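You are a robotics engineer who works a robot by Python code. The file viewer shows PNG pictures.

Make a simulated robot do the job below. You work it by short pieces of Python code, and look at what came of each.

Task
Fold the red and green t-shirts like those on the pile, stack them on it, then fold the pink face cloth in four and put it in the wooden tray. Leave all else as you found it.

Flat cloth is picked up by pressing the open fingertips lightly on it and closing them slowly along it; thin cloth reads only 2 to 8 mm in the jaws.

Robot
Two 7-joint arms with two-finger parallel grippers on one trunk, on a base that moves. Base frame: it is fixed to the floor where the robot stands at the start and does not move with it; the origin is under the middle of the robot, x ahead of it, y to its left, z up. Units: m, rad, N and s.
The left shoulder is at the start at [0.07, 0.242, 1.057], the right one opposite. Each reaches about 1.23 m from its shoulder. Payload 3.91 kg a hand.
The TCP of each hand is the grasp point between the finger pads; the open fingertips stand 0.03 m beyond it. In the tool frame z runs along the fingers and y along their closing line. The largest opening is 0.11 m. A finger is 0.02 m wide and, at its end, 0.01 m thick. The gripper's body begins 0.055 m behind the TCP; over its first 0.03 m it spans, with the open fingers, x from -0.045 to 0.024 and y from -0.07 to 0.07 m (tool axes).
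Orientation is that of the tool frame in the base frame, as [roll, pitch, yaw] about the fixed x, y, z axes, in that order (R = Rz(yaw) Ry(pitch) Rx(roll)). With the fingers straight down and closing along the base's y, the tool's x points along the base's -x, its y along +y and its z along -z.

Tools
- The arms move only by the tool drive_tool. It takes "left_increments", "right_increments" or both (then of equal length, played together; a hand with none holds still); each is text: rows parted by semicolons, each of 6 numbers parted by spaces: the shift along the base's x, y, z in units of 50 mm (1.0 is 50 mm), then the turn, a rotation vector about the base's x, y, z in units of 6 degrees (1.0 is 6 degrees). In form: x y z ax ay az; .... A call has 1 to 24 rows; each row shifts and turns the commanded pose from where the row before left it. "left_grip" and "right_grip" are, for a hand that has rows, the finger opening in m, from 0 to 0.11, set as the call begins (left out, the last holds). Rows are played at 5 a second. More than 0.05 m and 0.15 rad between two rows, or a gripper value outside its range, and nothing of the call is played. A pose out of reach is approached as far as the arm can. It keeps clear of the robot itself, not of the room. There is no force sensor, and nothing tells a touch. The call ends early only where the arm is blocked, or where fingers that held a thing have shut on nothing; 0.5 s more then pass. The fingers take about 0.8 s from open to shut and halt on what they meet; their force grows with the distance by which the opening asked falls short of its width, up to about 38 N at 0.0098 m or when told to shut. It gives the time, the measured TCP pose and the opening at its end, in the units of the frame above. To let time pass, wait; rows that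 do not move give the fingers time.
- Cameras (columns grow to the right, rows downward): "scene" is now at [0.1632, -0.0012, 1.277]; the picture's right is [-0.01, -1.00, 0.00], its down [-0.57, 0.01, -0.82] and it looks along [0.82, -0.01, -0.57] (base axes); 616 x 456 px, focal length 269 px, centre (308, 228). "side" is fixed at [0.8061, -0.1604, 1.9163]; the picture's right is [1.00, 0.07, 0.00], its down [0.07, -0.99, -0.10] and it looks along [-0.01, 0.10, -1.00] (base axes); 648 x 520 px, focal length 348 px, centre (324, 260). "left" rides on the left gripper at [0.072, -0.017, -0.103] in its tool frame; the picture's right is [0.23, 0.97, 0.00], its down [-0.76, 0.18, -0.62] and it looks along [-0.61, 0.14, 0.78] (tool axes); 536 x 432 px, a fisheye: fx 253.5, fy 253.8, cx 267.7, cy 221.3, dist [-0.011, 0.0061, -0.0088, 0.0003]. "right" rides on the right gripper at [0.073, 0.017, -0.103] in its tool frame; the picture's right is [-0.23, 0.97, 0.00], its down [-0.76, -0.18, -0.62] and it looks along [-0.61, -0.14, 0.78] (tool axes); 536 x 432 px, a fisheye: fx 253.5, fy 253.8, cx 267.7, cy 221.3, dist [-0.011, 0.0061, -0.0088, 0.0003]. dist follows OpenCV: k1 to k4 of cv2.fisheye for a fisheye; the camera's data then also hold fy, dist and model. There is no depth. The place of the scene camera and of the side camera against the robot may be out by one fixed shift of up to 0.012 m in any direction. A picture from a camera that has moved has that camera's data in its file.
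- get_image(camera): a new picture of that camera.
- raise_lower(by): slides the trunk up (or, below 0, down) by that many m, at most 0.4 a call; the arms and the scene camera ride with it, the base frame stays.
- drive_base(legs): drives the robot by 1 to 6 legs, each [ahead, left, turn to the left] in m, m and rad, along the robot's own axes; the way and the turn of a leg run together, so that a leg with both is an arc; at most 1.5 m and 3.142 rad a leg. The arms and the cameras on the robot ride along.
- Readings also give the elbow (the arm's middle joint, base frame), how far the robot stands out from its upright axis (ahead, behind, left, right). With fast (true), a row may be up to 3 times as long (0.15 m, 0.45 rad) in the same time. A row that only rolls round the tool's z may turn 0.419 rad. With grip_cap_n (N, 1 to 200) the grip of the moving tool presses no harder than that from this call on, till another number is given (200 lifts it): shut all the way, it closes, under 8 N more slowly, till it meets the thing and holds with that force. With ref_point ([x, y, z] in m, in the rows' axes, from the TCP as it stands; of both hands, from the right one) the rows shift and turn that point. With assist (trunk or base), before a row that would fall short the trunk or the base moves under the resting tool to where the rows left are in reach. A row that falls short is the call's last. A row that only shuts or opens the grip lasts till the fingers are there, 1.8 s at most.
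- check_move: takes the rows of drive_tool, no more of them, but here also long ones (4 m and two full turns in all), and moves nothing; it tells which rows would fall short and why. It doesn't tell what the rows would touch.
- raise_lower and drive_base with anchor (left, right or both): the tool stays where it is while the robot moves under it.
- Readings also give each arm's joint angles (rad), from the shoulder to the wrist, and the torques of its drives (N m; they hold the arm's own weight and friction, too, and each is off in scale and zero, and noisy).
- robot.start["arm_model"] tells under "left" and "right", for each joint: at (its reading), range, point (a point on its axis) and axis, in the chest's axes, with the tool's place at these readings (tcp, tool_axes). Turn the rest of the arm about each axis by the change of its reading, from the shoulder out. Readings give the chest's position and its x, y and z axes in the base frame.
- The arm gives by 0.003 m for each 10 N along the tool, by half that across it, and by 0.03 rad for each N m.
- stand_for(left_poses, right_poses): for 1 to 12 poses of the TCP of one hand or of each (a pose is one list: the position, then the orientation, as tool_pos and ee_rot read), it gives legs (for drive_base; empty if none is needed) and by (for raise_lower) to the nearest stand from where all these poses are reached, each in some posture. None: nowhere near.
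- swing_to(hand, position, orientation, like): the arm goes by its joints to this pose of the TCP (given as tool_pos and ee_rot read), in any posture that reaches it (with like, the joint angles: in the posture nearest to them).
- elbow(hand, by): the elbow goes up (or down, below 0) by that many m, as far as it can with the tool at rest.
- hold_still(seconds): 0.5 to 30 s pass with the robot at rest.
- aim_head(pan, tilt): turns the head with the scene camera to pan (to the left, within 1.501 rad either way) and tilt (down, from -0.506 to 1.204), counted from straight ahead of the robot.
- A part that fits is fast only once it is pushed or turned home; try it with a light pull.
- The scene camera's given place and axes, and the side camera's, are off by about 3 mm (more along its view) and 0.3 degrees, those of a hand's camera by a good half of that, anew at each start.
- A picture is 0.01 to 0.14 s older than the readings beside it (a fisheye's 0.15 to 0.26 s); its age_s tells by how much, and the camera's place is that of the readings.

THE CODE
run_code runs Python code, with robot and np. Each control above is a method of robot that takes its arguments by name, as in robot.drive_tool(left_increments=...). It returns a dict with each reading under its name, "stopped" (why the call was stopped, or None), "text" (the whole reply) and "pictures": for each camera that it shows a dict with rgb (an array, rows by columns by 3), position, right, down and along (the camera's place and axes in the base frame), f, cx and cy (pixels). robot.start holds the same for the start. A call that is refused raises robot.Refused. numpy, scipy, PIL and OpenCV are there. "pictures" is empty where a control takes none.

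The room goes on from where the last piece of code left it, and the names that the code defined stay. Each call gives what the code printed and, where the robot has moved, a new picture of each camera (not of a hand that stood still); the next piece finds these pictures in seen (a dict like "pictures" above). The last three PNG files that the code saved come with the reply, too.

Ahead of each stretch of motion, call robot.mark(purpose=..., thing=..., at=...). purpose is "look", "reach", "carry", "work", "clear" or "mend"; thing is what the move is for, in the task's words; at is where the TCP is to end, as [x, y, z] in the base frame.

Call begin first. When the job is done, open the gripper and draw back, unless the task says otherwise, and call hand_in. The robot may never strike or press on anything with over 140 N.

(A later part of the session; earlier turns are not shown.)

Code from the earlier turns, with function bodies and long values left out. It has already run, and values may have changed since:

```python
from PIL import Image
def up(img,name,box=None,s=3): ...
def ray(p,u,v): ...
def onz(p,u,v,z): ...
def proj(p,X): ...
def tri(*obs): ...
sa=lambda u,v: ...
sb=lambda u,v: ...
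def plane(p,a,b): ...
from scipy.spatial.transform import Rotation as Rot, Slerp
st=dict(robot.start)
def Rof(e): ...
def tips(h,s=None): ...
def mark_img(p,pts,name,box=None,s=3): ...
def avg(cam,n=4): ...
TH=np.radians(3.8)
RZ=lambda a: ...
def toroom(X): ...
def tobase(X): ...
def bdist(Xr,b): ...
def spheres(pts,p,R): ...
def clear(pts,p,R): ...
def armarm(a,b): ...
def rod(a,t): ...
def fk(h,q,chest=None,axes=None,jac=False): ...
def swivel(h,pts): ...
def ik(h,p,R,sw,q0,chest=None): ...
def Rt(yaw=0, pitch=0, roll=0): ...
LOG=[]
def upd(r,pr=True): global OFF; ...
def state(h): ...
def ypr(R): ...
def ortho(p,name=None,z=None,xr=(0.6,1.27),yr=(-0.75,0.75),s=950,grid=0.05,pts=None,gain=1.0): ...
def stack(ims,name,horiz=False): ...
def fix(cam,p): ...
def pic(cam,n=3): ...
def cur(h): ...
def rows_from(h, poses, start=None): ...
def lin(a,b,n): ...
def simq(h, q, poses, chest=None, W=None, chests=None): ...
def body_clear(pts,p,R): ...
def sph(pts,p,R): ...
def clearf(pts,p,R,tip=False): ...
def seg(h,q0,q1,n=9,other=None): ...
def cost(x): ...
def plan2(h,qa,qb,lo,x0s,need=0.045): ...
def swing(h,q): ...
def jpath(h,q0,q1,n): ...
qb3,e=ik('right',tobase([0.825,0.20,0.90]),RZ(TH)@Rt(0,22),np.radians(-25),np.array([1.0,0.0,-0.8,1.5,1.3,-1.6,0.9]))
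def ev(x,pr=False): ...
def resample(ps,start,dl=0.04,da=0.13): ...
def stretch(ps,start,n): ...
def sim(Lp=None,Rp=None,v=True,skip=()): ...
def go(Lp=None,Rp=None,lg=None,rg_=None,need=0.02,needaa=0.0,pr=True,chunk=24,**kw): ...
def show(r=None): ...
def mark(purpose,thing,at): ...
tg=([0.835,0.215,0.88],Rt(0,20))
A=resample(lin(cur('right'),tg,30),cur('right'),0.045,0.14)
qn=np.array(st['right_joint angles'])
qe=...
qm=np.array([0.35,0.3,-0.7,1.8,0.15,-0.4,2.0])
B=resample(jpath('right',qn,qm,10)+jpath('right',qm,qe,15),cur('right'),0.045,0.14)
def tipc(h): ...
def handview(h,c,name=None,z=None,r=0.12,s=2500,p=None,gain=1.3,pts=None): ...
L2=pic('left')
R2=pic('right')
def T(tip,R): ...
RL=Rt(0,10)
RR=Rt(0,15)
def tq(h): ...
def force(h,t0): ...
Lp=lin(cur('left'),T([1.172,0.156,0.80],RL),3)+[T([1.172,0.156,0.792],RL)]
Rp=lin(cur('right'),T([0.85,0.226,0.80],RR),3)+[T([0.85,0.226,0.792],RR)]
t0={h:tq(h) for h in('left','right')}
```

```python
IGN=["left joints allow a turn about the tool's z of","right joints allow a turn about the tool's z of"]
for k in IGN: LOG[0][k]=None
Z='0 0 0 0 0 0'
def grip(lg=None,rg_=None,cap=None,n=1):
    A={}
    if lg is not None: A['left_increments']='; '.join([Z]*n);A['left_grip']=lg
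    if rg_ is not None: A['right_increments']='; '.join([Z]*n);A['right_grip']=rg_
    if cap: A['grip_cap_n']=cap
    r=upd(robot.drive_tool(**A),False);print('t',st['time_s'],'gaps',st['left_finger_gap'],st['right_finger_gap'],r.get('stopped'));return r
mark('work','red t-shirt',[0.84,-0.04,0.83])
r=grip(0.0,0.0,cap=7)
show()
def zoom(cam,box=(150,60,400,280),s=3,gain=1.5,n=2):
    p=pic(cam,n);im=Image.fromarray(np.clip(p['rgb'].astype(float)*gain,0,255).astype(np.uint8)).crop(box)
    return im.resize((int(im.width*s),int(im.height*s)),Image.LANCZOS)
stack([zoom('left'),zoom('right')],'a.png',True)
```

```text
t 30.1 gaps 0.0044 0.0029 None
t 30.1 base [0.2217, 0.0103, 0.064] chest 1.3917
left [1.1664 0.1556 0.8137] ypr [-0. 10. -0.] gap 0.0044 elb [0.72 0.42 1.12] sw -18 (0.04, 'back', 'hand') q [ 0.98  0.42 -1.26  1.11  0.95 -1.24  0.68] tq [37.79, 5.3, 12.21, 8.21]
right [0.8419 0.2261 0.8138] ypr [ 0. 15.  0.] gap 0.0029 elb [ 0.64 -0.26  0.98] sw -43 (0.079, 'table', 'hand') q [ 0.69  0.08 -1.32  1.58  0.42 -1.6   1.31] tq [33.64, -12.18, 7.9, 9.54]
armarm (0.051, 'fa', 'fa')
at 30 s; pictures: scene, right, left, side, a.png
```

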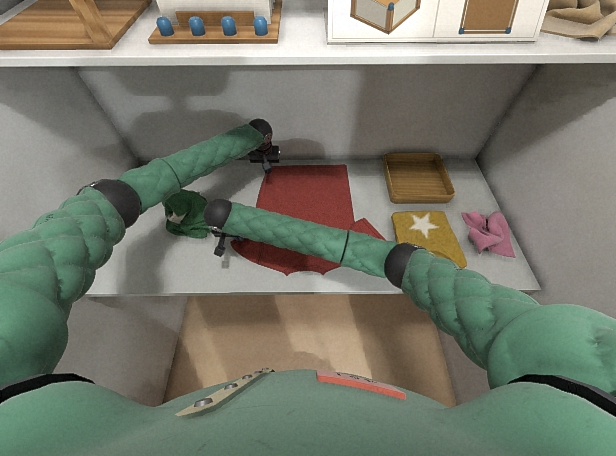

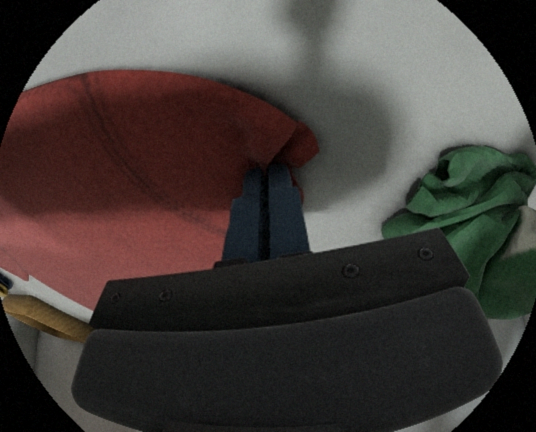

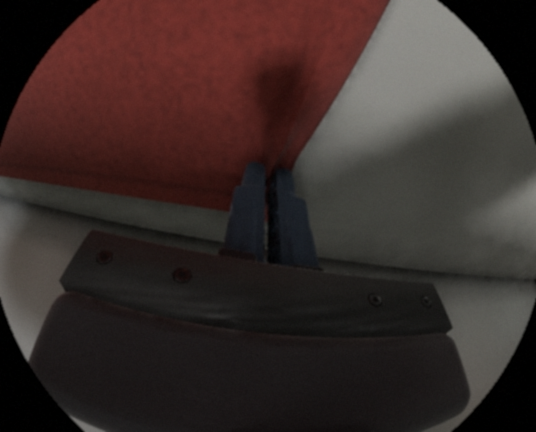

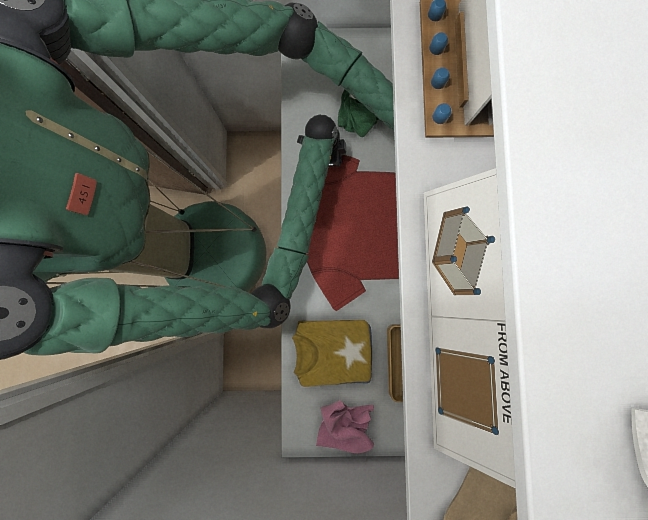

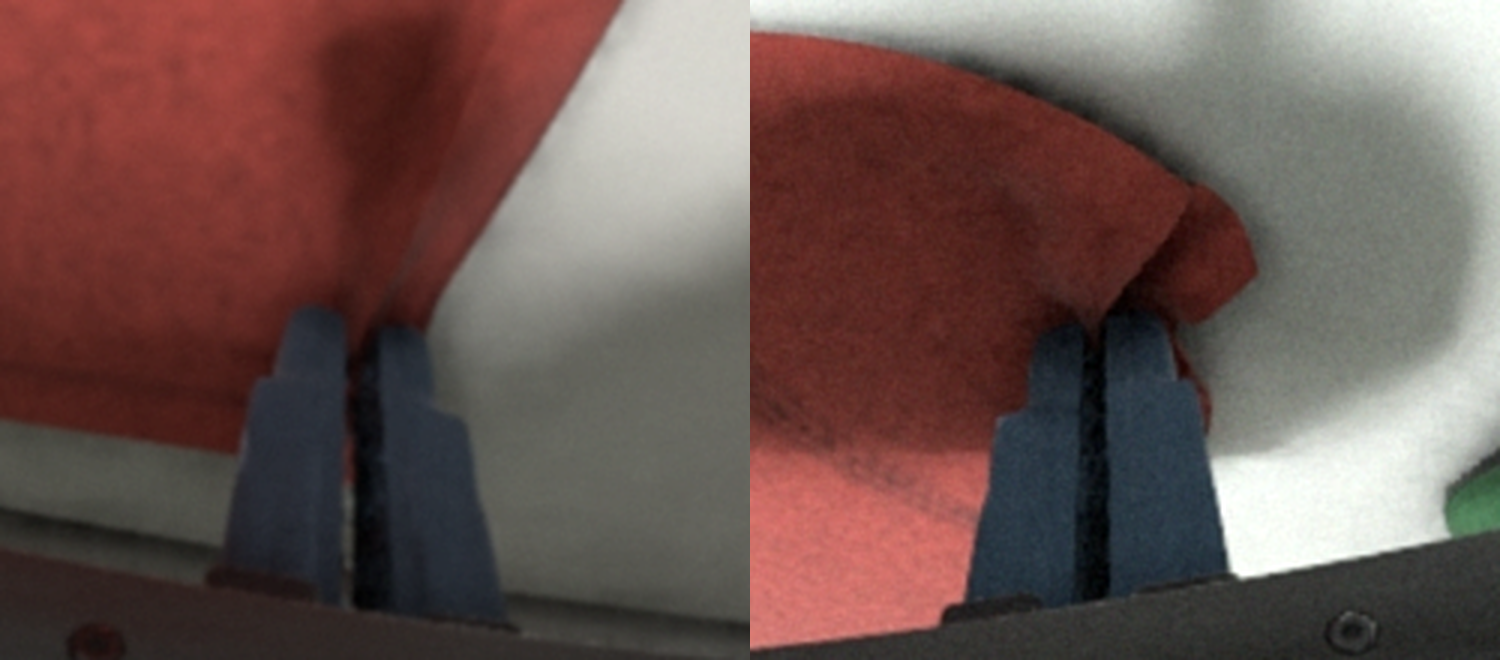

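```python
def arc(p0,p1,hgt,R0,R1,n,t0=0.0,t1=1.0):
    p0=np.array(p0,float);p1=np.array(p1,float);sl=Slerp([0,1],Rot.from_matrix([R0,R1]));out=[]
    for t in np.linspace(t0,t1,n+1)[1:]:
        s=(1-np.cos(np.pi*t))/2;p=p0+(p1-p0)*s;p[2]+=hgt*np.sin(np.pi*t)
        out.append(T(p,sl(min(max(s,0),1)).as_matrix()))
    return out
a0=tipc('left');b0=tipc('right')
LA=arc(a0,[1.174,0.068,0.803],0.028,RL,Rt(0,10,30),14)
RA=arc(b0,[0.857,-0.020,0.806],0.085,RR,Rt(0,15,30),14)
sim(LA,RA)
r=go(LA[:7],RA[:7],grip_cap_n=25,need=0.01)
stack([zoom('left'),zoom('right')],'a.png',True)
```

```text
left n 14 clear (np.float64(0.032), 'back', 'hand', 13) err 0.000 q [ 1.1   0.13 -1.48  0.88  0.7  -1.58  0.89] elb [0.77 0.27 1.15] sw -12
right n 14 clear (np.float64(0.063), 'rjamb', 'up', 13) err 0.000 q [ 0.49  0.64 -1.03  1.92  0.82 -1.04  0.93] elb [ 0.52 -0.54  1.  ] sw -32
armarm (0.045, 'fa', 'fa', 0)
t 32.1 base [0.2217, 0.0103, 0.064] chest 1.3921
left [1.1682 0.1031 0.8491] ypr [-0. 10. 15.] gap 0.0037 elb [0.75 0.37 1.14] sw -16 (0.036, 'back', 'hand') q [ 1.06  0.31 -1.36  1.09  0.8  -1.46  0.84] tq [40.72, 1.67, 14.07, 7.86]
right [0.8457 0.0943 0.9065] ypr [-0. 15. 15.] gap 0.0029 elb [ 0.61 -0.41  0.99] sw -40 (0.078, 'rjamb', 'sh') q [ 0.65  0.37 -1.15  1.93  0.6  -1.49  1.22] tq [36.12, -4.05, 10.51, 10.94]
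armarm (0.087, 'fa', 'hand')
at 33 s; pictures: scene, right, left, side, a.png
```

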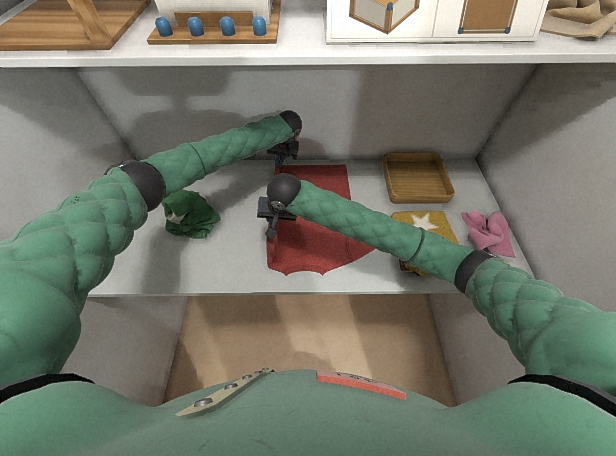

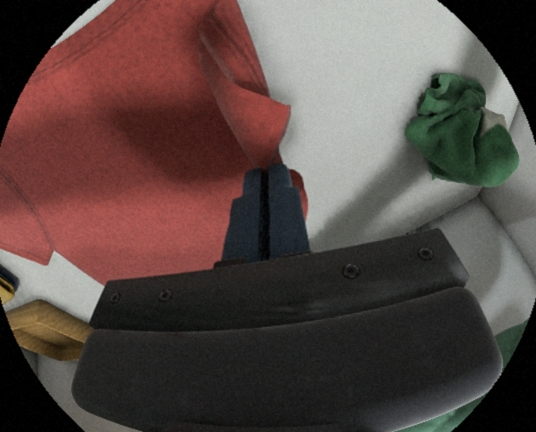

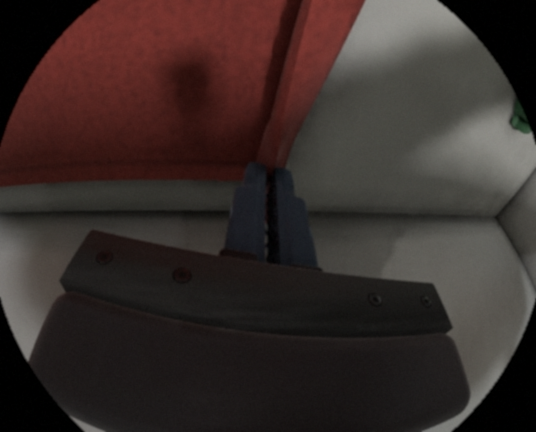

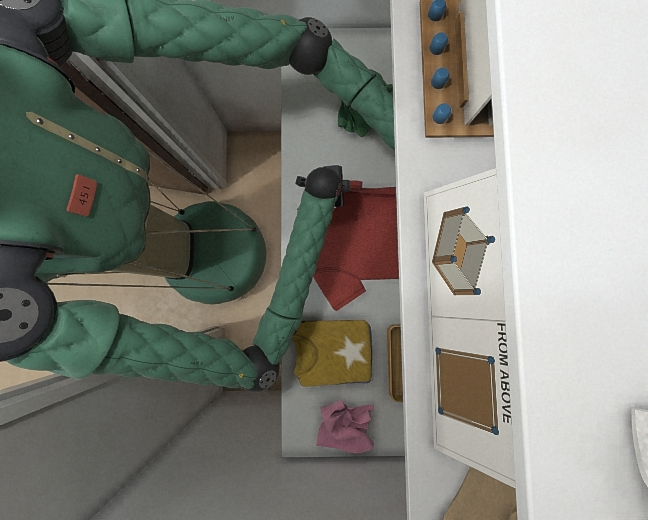

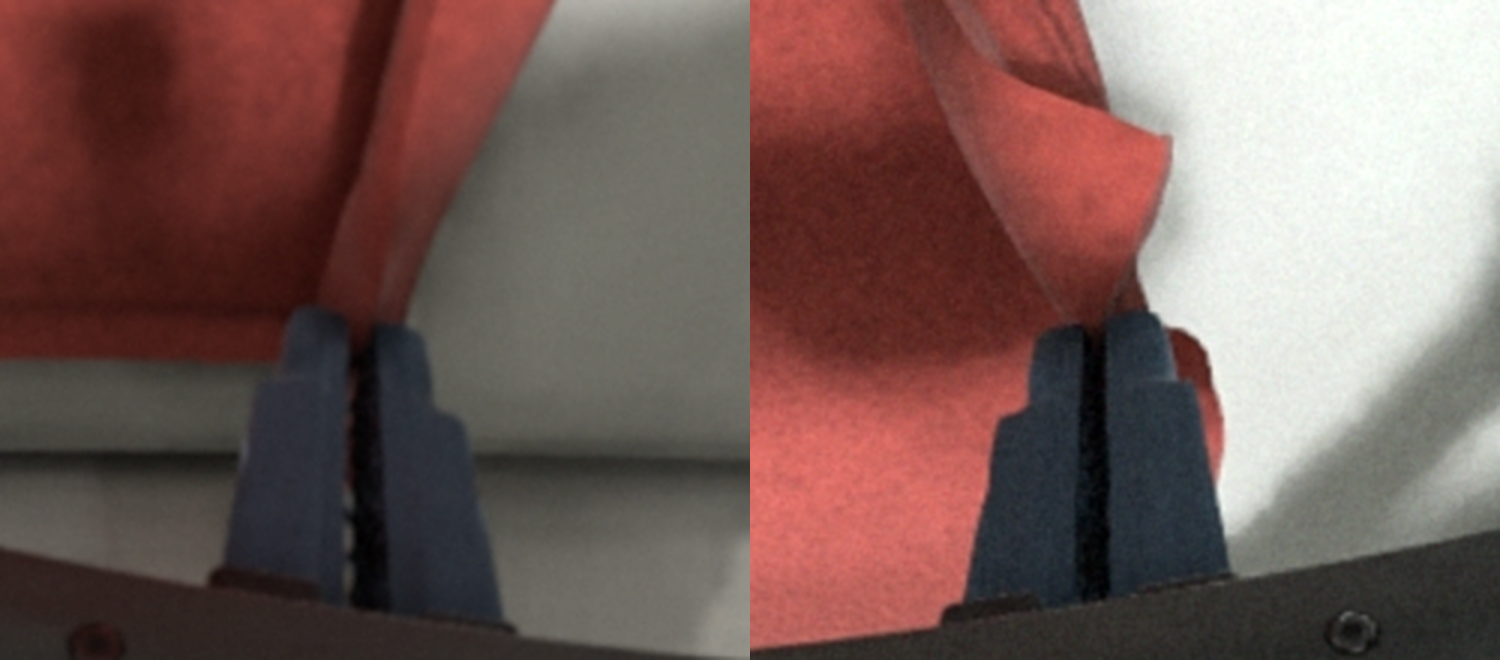

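```python
r=go(LA[7:],RA[7:],need=0.01)
def view(name='a.png',xr=(0.62,1.25),yr=(-0.35,0.35),s=1150,z=None,cams=('scene','side'),gain=1.2):
    stack([ortho(pic(c),xr=xr,yr=yr,s=s,z=z,gain=gain) for c in cams],name,True)
view();view('b.png',cams=('left','right'))
```

```text
t 35.6 base [0.2217, 0.0103, 0.064] chest 1.3912
left [1.1694 0.0536 0.8285] ypr [-0. 10. 30.] gap 0.0035 elb [0.77 0.28 1.15] sw -12 (0.033, 'back', 'hand') q [ 1.09  0.15 -1.48  0.91  0.7  -1.57  0.91] tq [42.16, -4.5, 11.42, 6.87]
right [ 0.8511 -0.0348  0.8307] ypr [ 0. 15. 30.] gap 0.0029 elb [ 0.52 -0.54  1.  ] sw -33 (0.062, 'rjamb', 'up') q [ 0.49  0.63 -1.03  1.92  0.81 -1.04  0.94] tq [30.01, 6.71, 10.56, 11.96]
armarm (0.151, 'fa', 'hand')
at 36 s; pictures: scene, right, left, side, a.png, b.png
```

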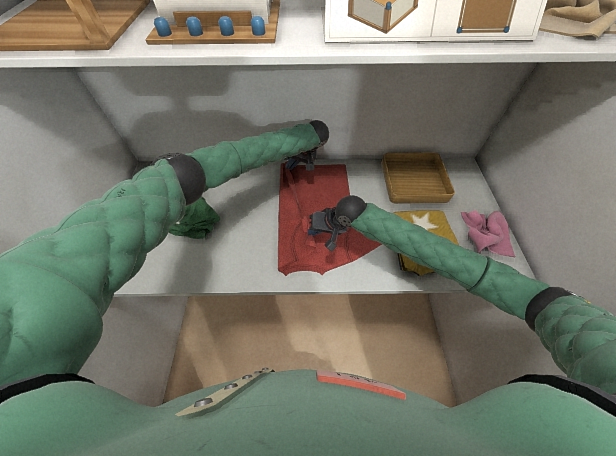

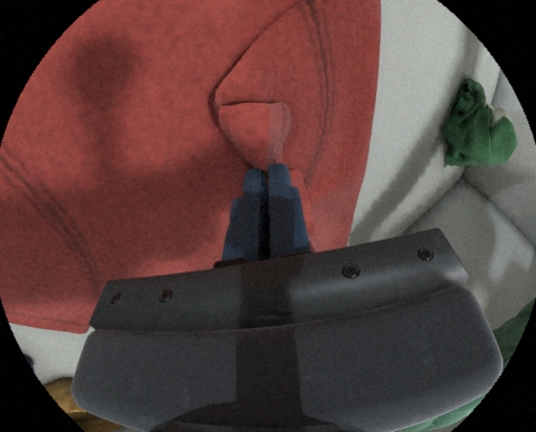

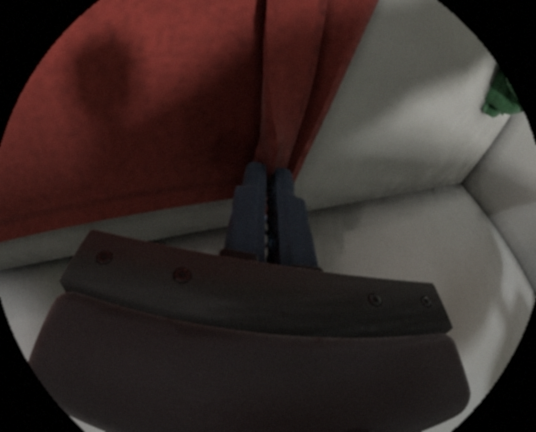

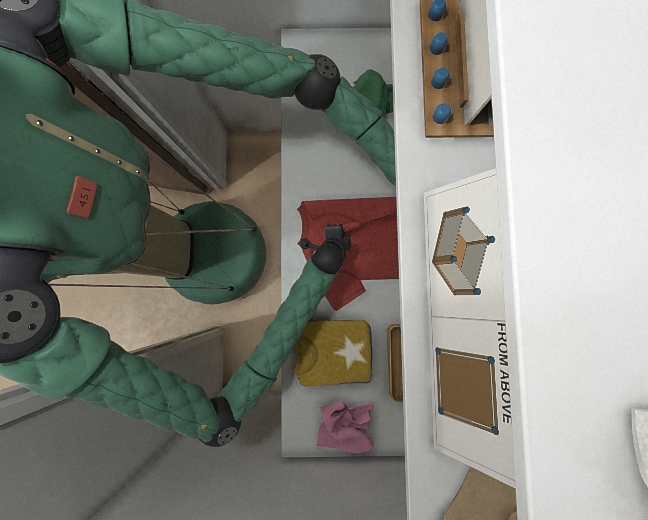

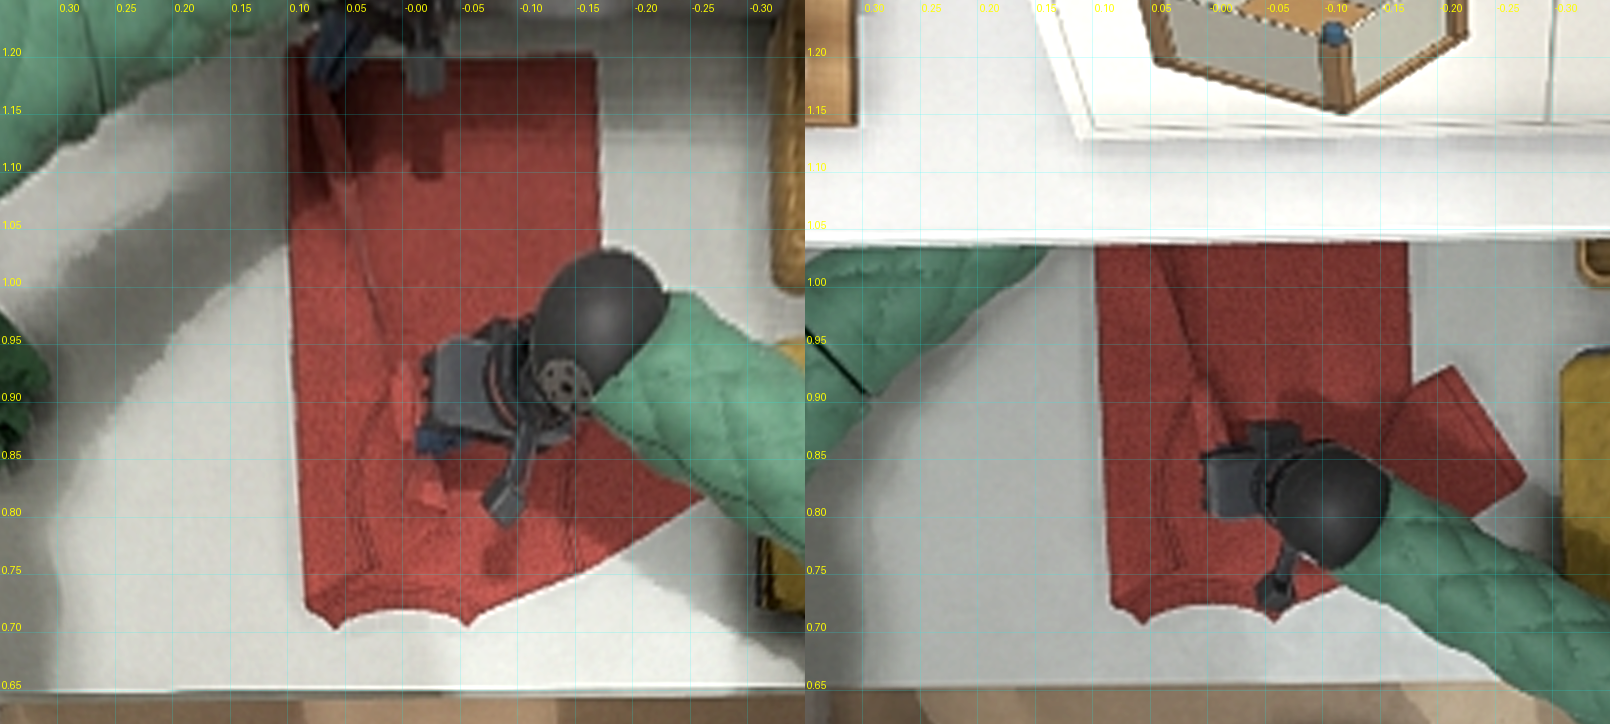

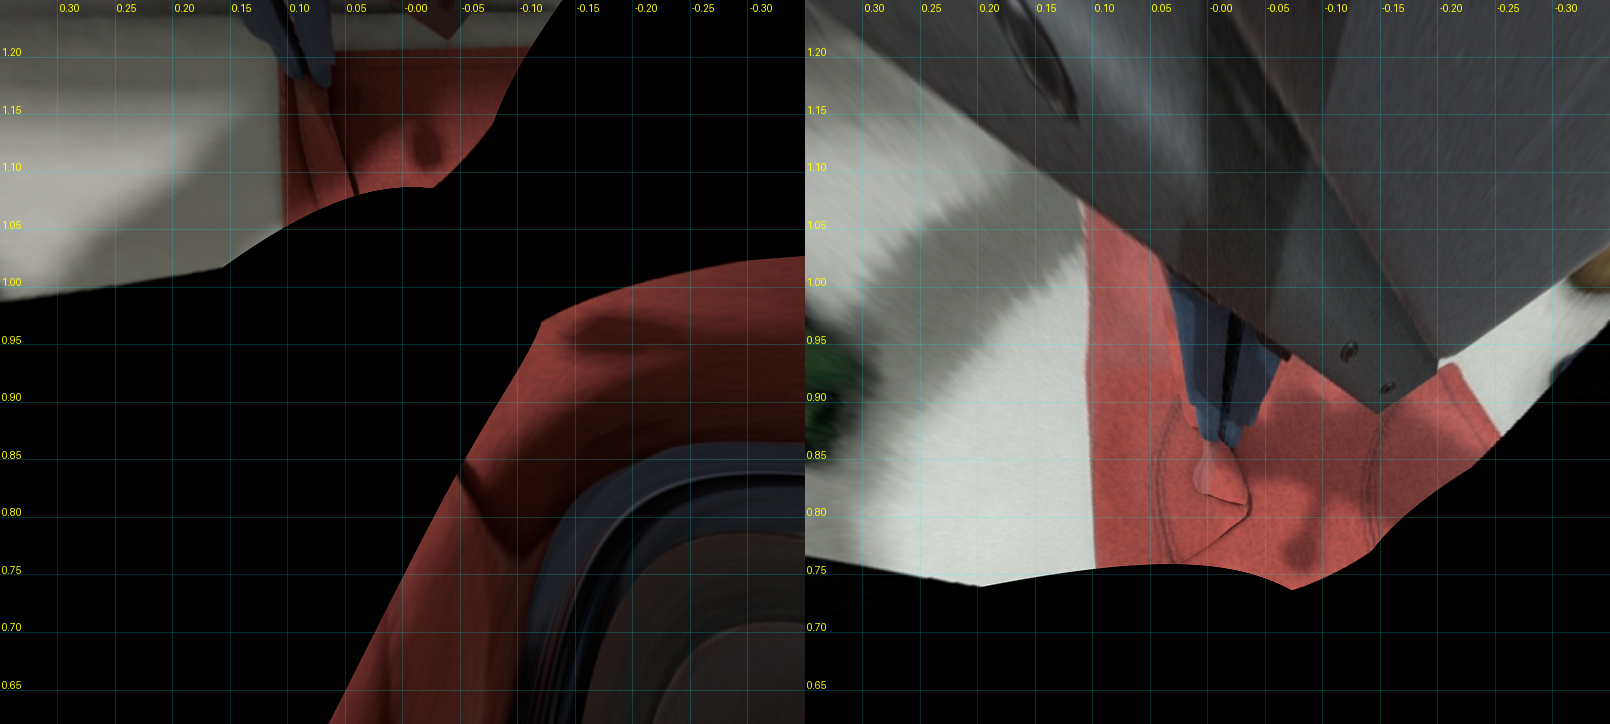

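```python
mark('clear','red t-shirt',[0.85,-0.07,0.88])
Lp=[T([1.174,0.073,0.801],Rt(0,10,30))];Rp=[T([0.857,-0.014,0.803],Rt(0,15,30))]
r=go(Lp*3,Rp*3,lg=0.024,rg_=0.024,need=0.01,pr=False)
Lp=lin(cur('left'),T([1.165,0.035,0.85],Rt(0,10,20)),3);Rp=lin(cur('right'),T([0.857,-0.055,0.85],Rt(0,15,20)),3)
r=go(Lp,Rp,need=0.01)
view();view('b.png',cams=('left','right'))
```

```text
t 37.8 base [0.2217, 0.0103, 0.064] chest 1.3919
left [1.1599 0.0242 0.8783] ypr [-0. 10. 20.] gap 0.0235 elb [0.77 0.31 1.15] sw -17 (0.044, 'back', 'hand') q [ 1.1   0.2  -1.38  1.06  0.76 -1.57  0.91] tq [41.98, -3.25, 13.53, 8.2]
right [ 0.8496 -0.0661  0.8774] ypr [ 0. 15. 20.] gap 0.0238 elb [ 0.54 -0.56  1.02] sw -31 (0.063, 'rjamb', 'up') q [ 0.56  0.67 -1.05  2.02  0.74 -1.25  1.04] tq [31.78, 6.65, 10.88, 10.57]
armarm (0.158, 'fa', 'hand')
at 38 s; pictures: scene, right, left, side, a.png, b.png
```

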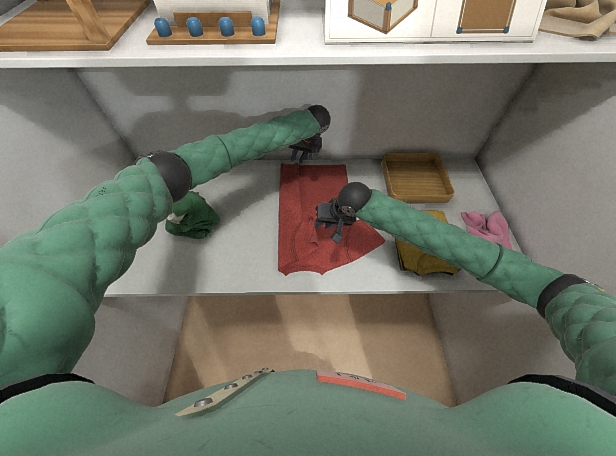

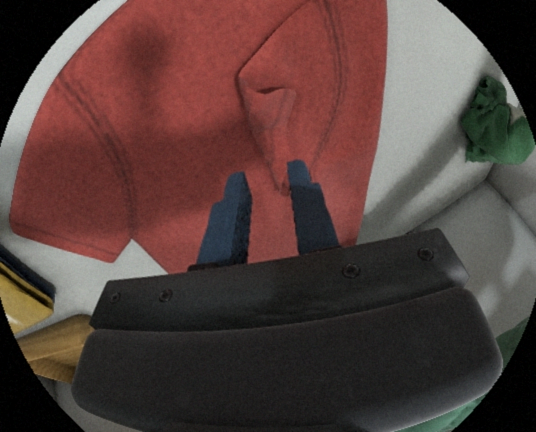

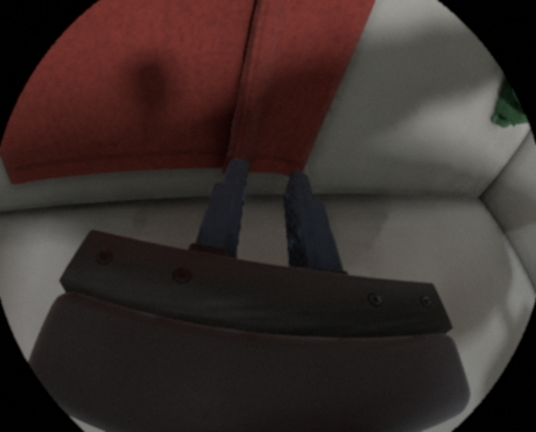

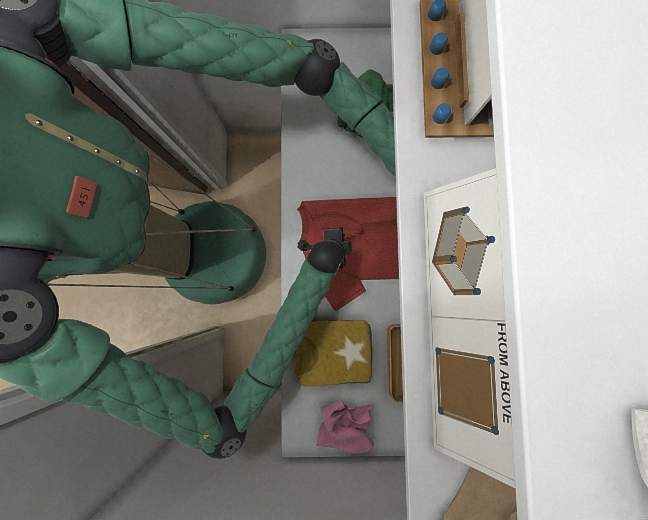

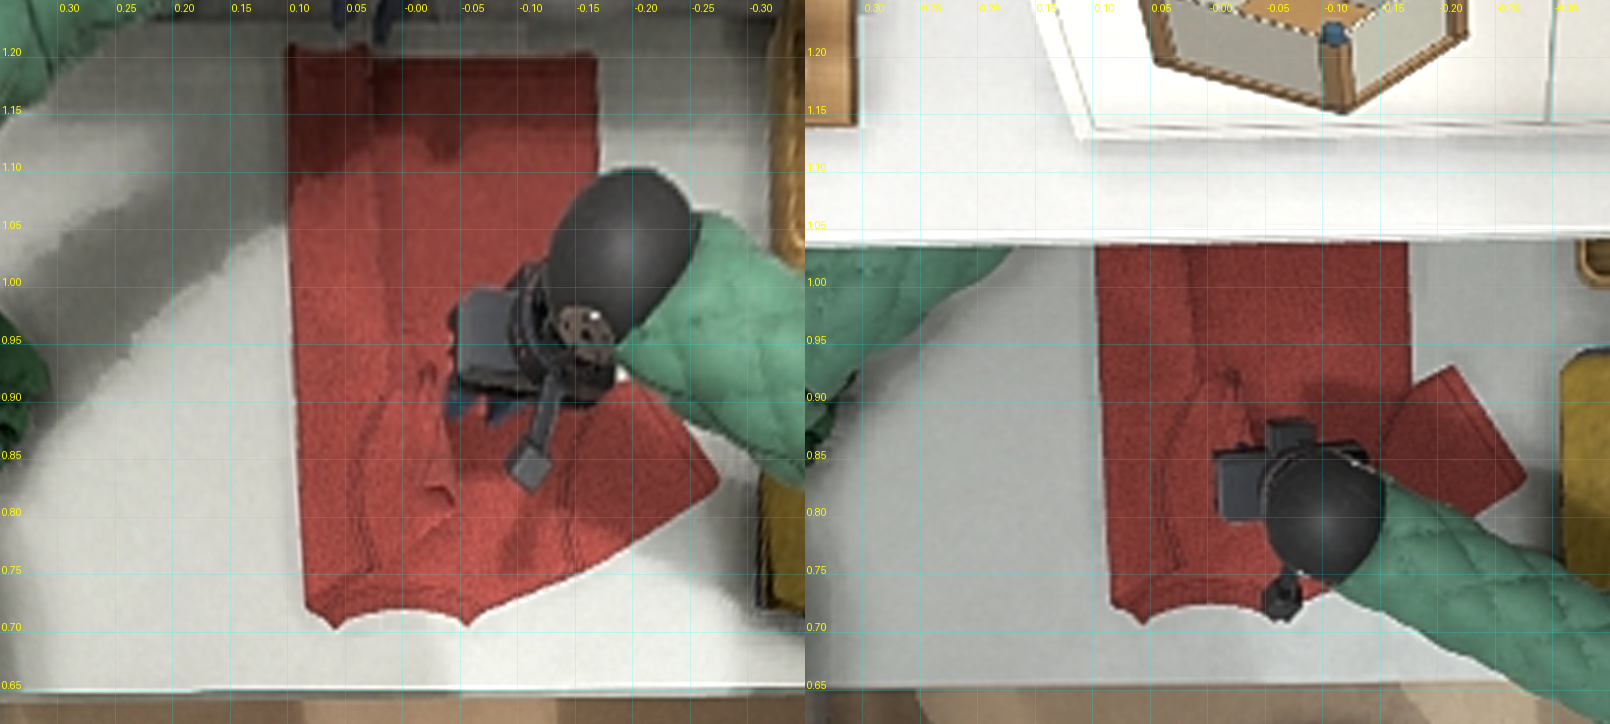

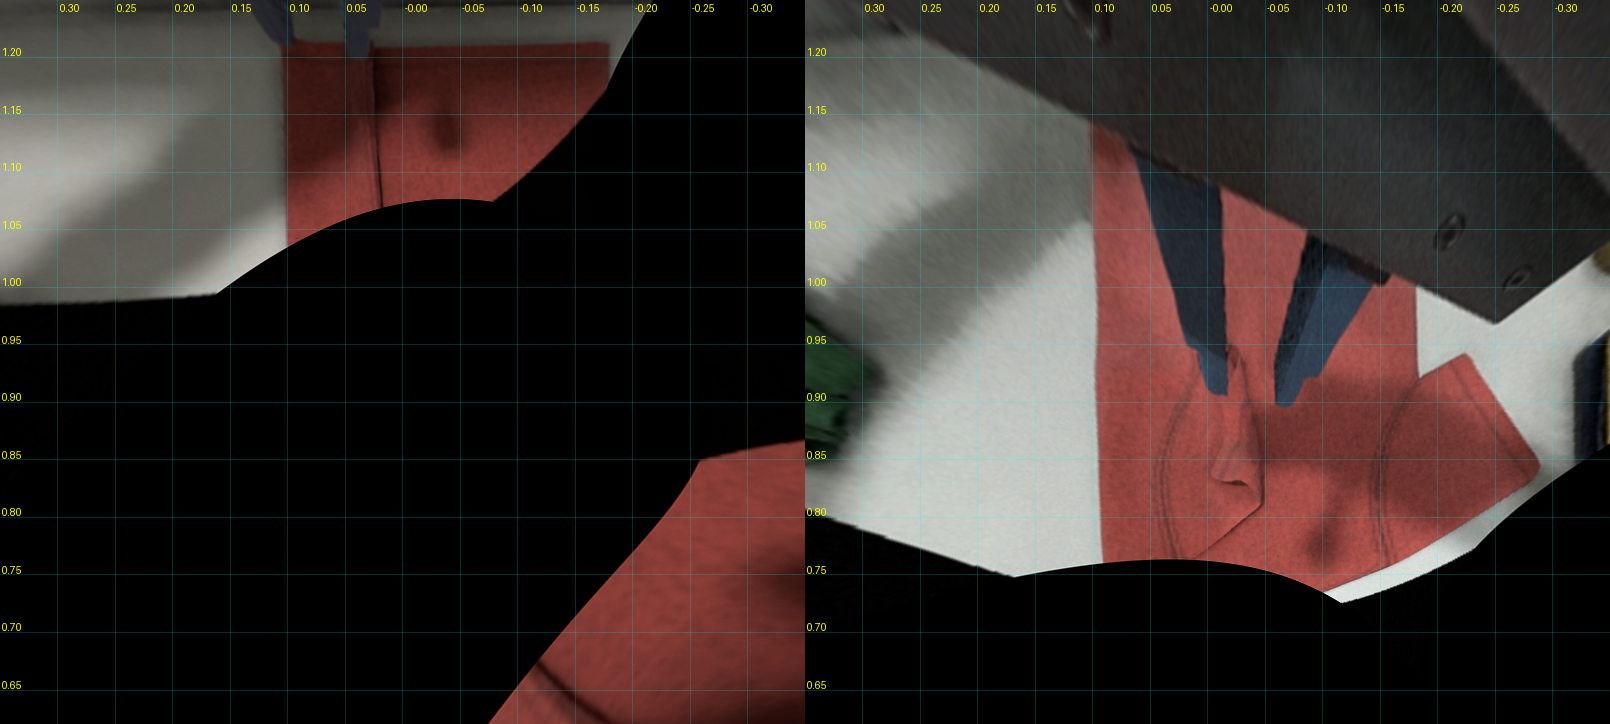

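```python
def spline(start,wps,dl=0.04,da=0.13,rnd=0.35):
    # smooth path through waypoints (corners rounded)
    pts=[start]+list(wps)
    for it in range(2):
        new=[pts[0]]
        for i,(a,c) in enumerate(zip(pts[:-1],pts[1:])):
            sl=Slerp([0,1],Rot.from_matrix([a[1],c[1]]));f=lambda t:(np.array(a[0])*(1-t)+np.array(c[0])*t,sl(t).as_matrix())
            if i>0:new.append(f(0.25))
            if i<len(pts)-2:new.append(f(0.75))
        new.append(pts[-1]);pts=new
    return resample(pts[1:],start,dl,da)
RL=Rt(0,12);RR=Rt(30,5)
gl=np.array([1.178,-0.146,0.7835]);gr=np.array([0.873,-0.232,0.783])
Lp=spline(cur('left'),[T(gl+[0,0,0.05],RL),T(gl+[0,0,0.012],RL)]);Rp=spline(cur('right'),[T(gr+[0,0,0.05],RR),T(gr+[0,0,0.012],RR)])
sim(Lp,Rp)
for sw in (-45,-55,-65):
    q,e=ik('right',np.array(st['right_tool_pos']),Rof(st['right_ee_rot']),np.radians(sw),np.array(st['right_joint angles']))
    pts=fk('right',q)[2];print(sw,toroom(pts[3]).round(3))
    o=simq('right',q,Rp+arc(gr,[0.88,0.02,0.806],0.085,RR,Rt(-30,5,-30),14))
    print([ (clear(*k[1:4])) for k in o[::3]],o[len(Rp)][0].round(2),toroom(o[len(Rp)][1][3]).round(2))
```

```text
left n 6 clear (np.float64(0.038), 'back', 'hand', 4) err 0.000 q [ 1.04 -0.04 -1.28  0.78  0.83 -1.25  0.83] elb [0.76 0.18 1.13] sw -26
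right n 6 clear (np.float64(0.018), 'rwall', 'up', 4) err 0.000 q [ 0.69  0.84 -1.18  1.89  0.91 -1.38  0.45] elb [ 0.55 -0.63  1.1 ] sw -15
armarm (0.147, 'fa', 'fa', 4)
-45 [ 0.483 -0.511  0.957]
[(0.057, 'rjamb', 'up'), (0.053, 'rjamb', 'up'), (0.05, 'rwall', 'up'), (0.064, 'rjamb', 'up'), (0.075, 'rjamb', 'sh'), (0.075, 'rjamb', 'sh'), (0.075, 'rjamb', 'sh')] [ 0.5   0.76 -0.92  1.9   0.81 -1.52  0.36] [ 0.51 -0.6   1.04]
-55 [ 0.445 -0.462  0.917]
[(0.057, 'rjamb', 'up'), (0.051, 'rjamb', 'up'), (0.049, 'rjamb', 'up'), (0.063, 'rjamb', 'up'), (0.075, 'rjamb', 'sh'), (0.075, 'rjamb', 'sh'), (0.075, 'rjamb', 'sh')] [ 0.39  0.68 -0.75  1.9   0.73 -1.61  0.27] [ 0.48 -0.57  1.  ]
-65 [ 0.411 -0.405  0.887]
[(0.059, 'rjamb', 'up'), (0.052, 'rjamb', 'up'), (0.049, 'rjamb', 'up'), (0.063, 'rjamb', 'up'), (0.075, 'rjamb', 'sh'), (0.075, 'rjamb', 'sh'), (0.075, 'rjamb', 'sh')] [ 0.29  0.59 -0.6   1.9   0.64 -1.69  0.18] [ 0.45 -0.53  0.96]
at 38 s; pictures: none, as the robot has not moved
```

```python
mark('reach','red t-shirt',T(gr,RR)[0])
r=upd(robot.elbow(hand='right',by=-0.09),False)
Lp=spline(cur('left'),[T(gl+[0,0,0.05],RL),T(gl+[0,0,0.012],RL)]);Rp=spline(cur('right'),[T(gr+[0,0,0.05],RR),T(gr+[0,0,0.012],RR)])
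n=max(len(Lp),len(Rp))+1;Lp=stretch(Lp,cur('left'),n);Rp=stretch(Rp,cur('right'),n)
r=go(Lp,Rp,lg=0.03,rg_=0.03)
def fingers(h,g=None):
    p,R=cur(h);g=(st[h+'_finger_gap'] if g is None else g)/2+0.005
    return [p+R@[0,s_*g,0.03] for s_ in(1,-1)]
stack([handview('left',gl,pts=fingers('left')),handview('right',gr,pts=fingers('right'))],'a.png',True)
```

```text
t 40.9 base [0.2217, 0.0103, 0.064] chest 1.3924
left [ 1.1728 -0.1467  0.8236] ypr [ 0. 12. -0.] gap 0.0297 elb [0.76 0.18 1.13] sw -25 (0.037, 'back', 'hand') q [ 1.04 -0.03 -1.3   0.78  0.84 -1.24  0.84] tq [41.27, -10.4, 9.63, 9.98]
right [ 0.8705 -0.2333  0.824 ] ypr [30.  5.  0.] gap 0.0297 elb [ 0.49 -0.59  1.02] sw -31 (0.042, 'pile', 'hand') q [ 0.43  0.73 -0.84  1.89  0.76 -1.54  0.3 ] tq [29.94, 12.96, 11.18, 10.89]
armarm (0.152, 'cam', 'hand')
at 41 s; pictures: scene, right, left, side, a.png
```

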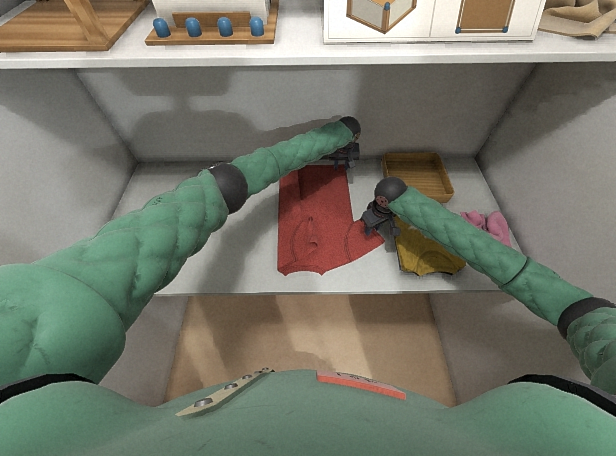

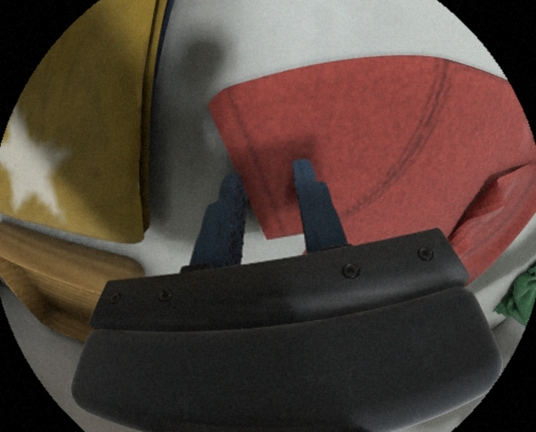

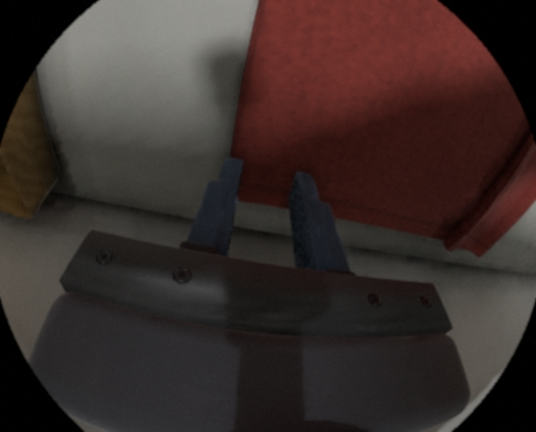

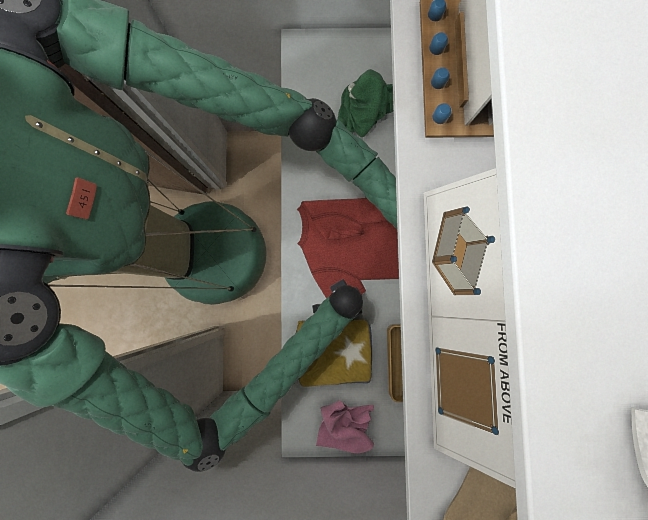

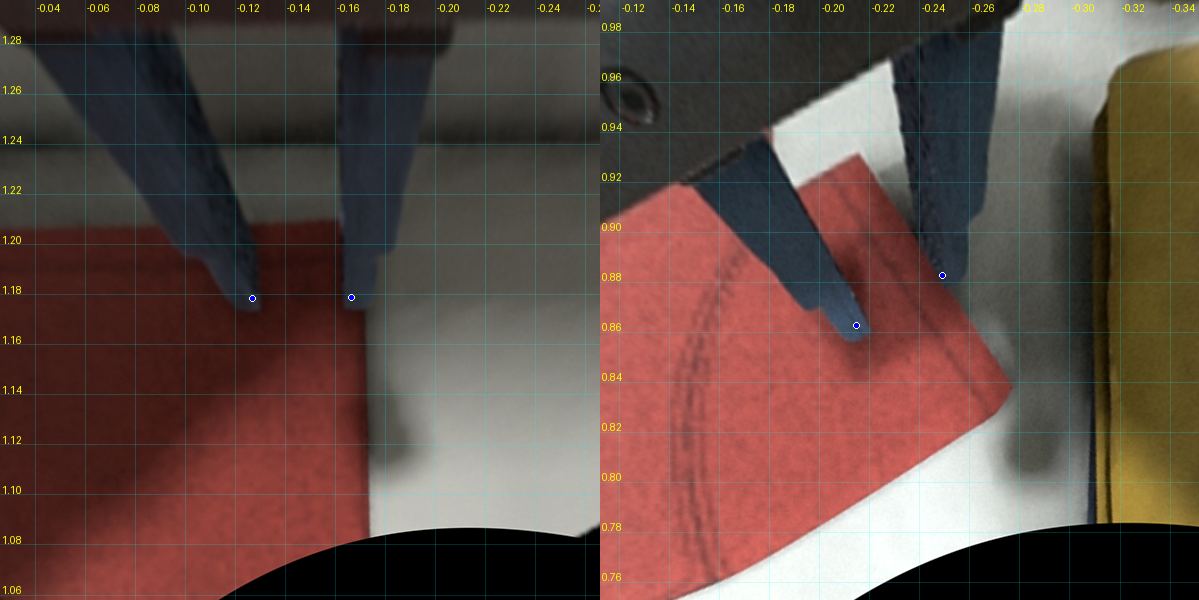

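```python
gr=np.array([0.870,-0.231,0.7815]);gl=np.array([1.178,-0.145,0.7825])
t0={h:tq(h) for h in('left','right')}
r=go(lin(cur('left'),T(gl,RL),2),lin(cur('right'),T(gr,RR),2),pr=False,need=0.01)
print([(tipc(h).round(4),force(h,t0[h])) for h in t0])
r=grip(0.0,0.0,cap=7)
view();stack([zoom('left'),zoom('right')],'b.png',True)
```

```text
[(array([ 1.1768, -0.1451,  0.7844]), array([-4.5,  2.4,  5.2])), (array([ 0.8705, -0.2318,  0.7834]), array([-2.2, -1.8,  4.1]))]
t 44.5 gaps 0.0046 0.0044 None
at 45 s; pictures: scene, right, left, side, a.png, b.png
```

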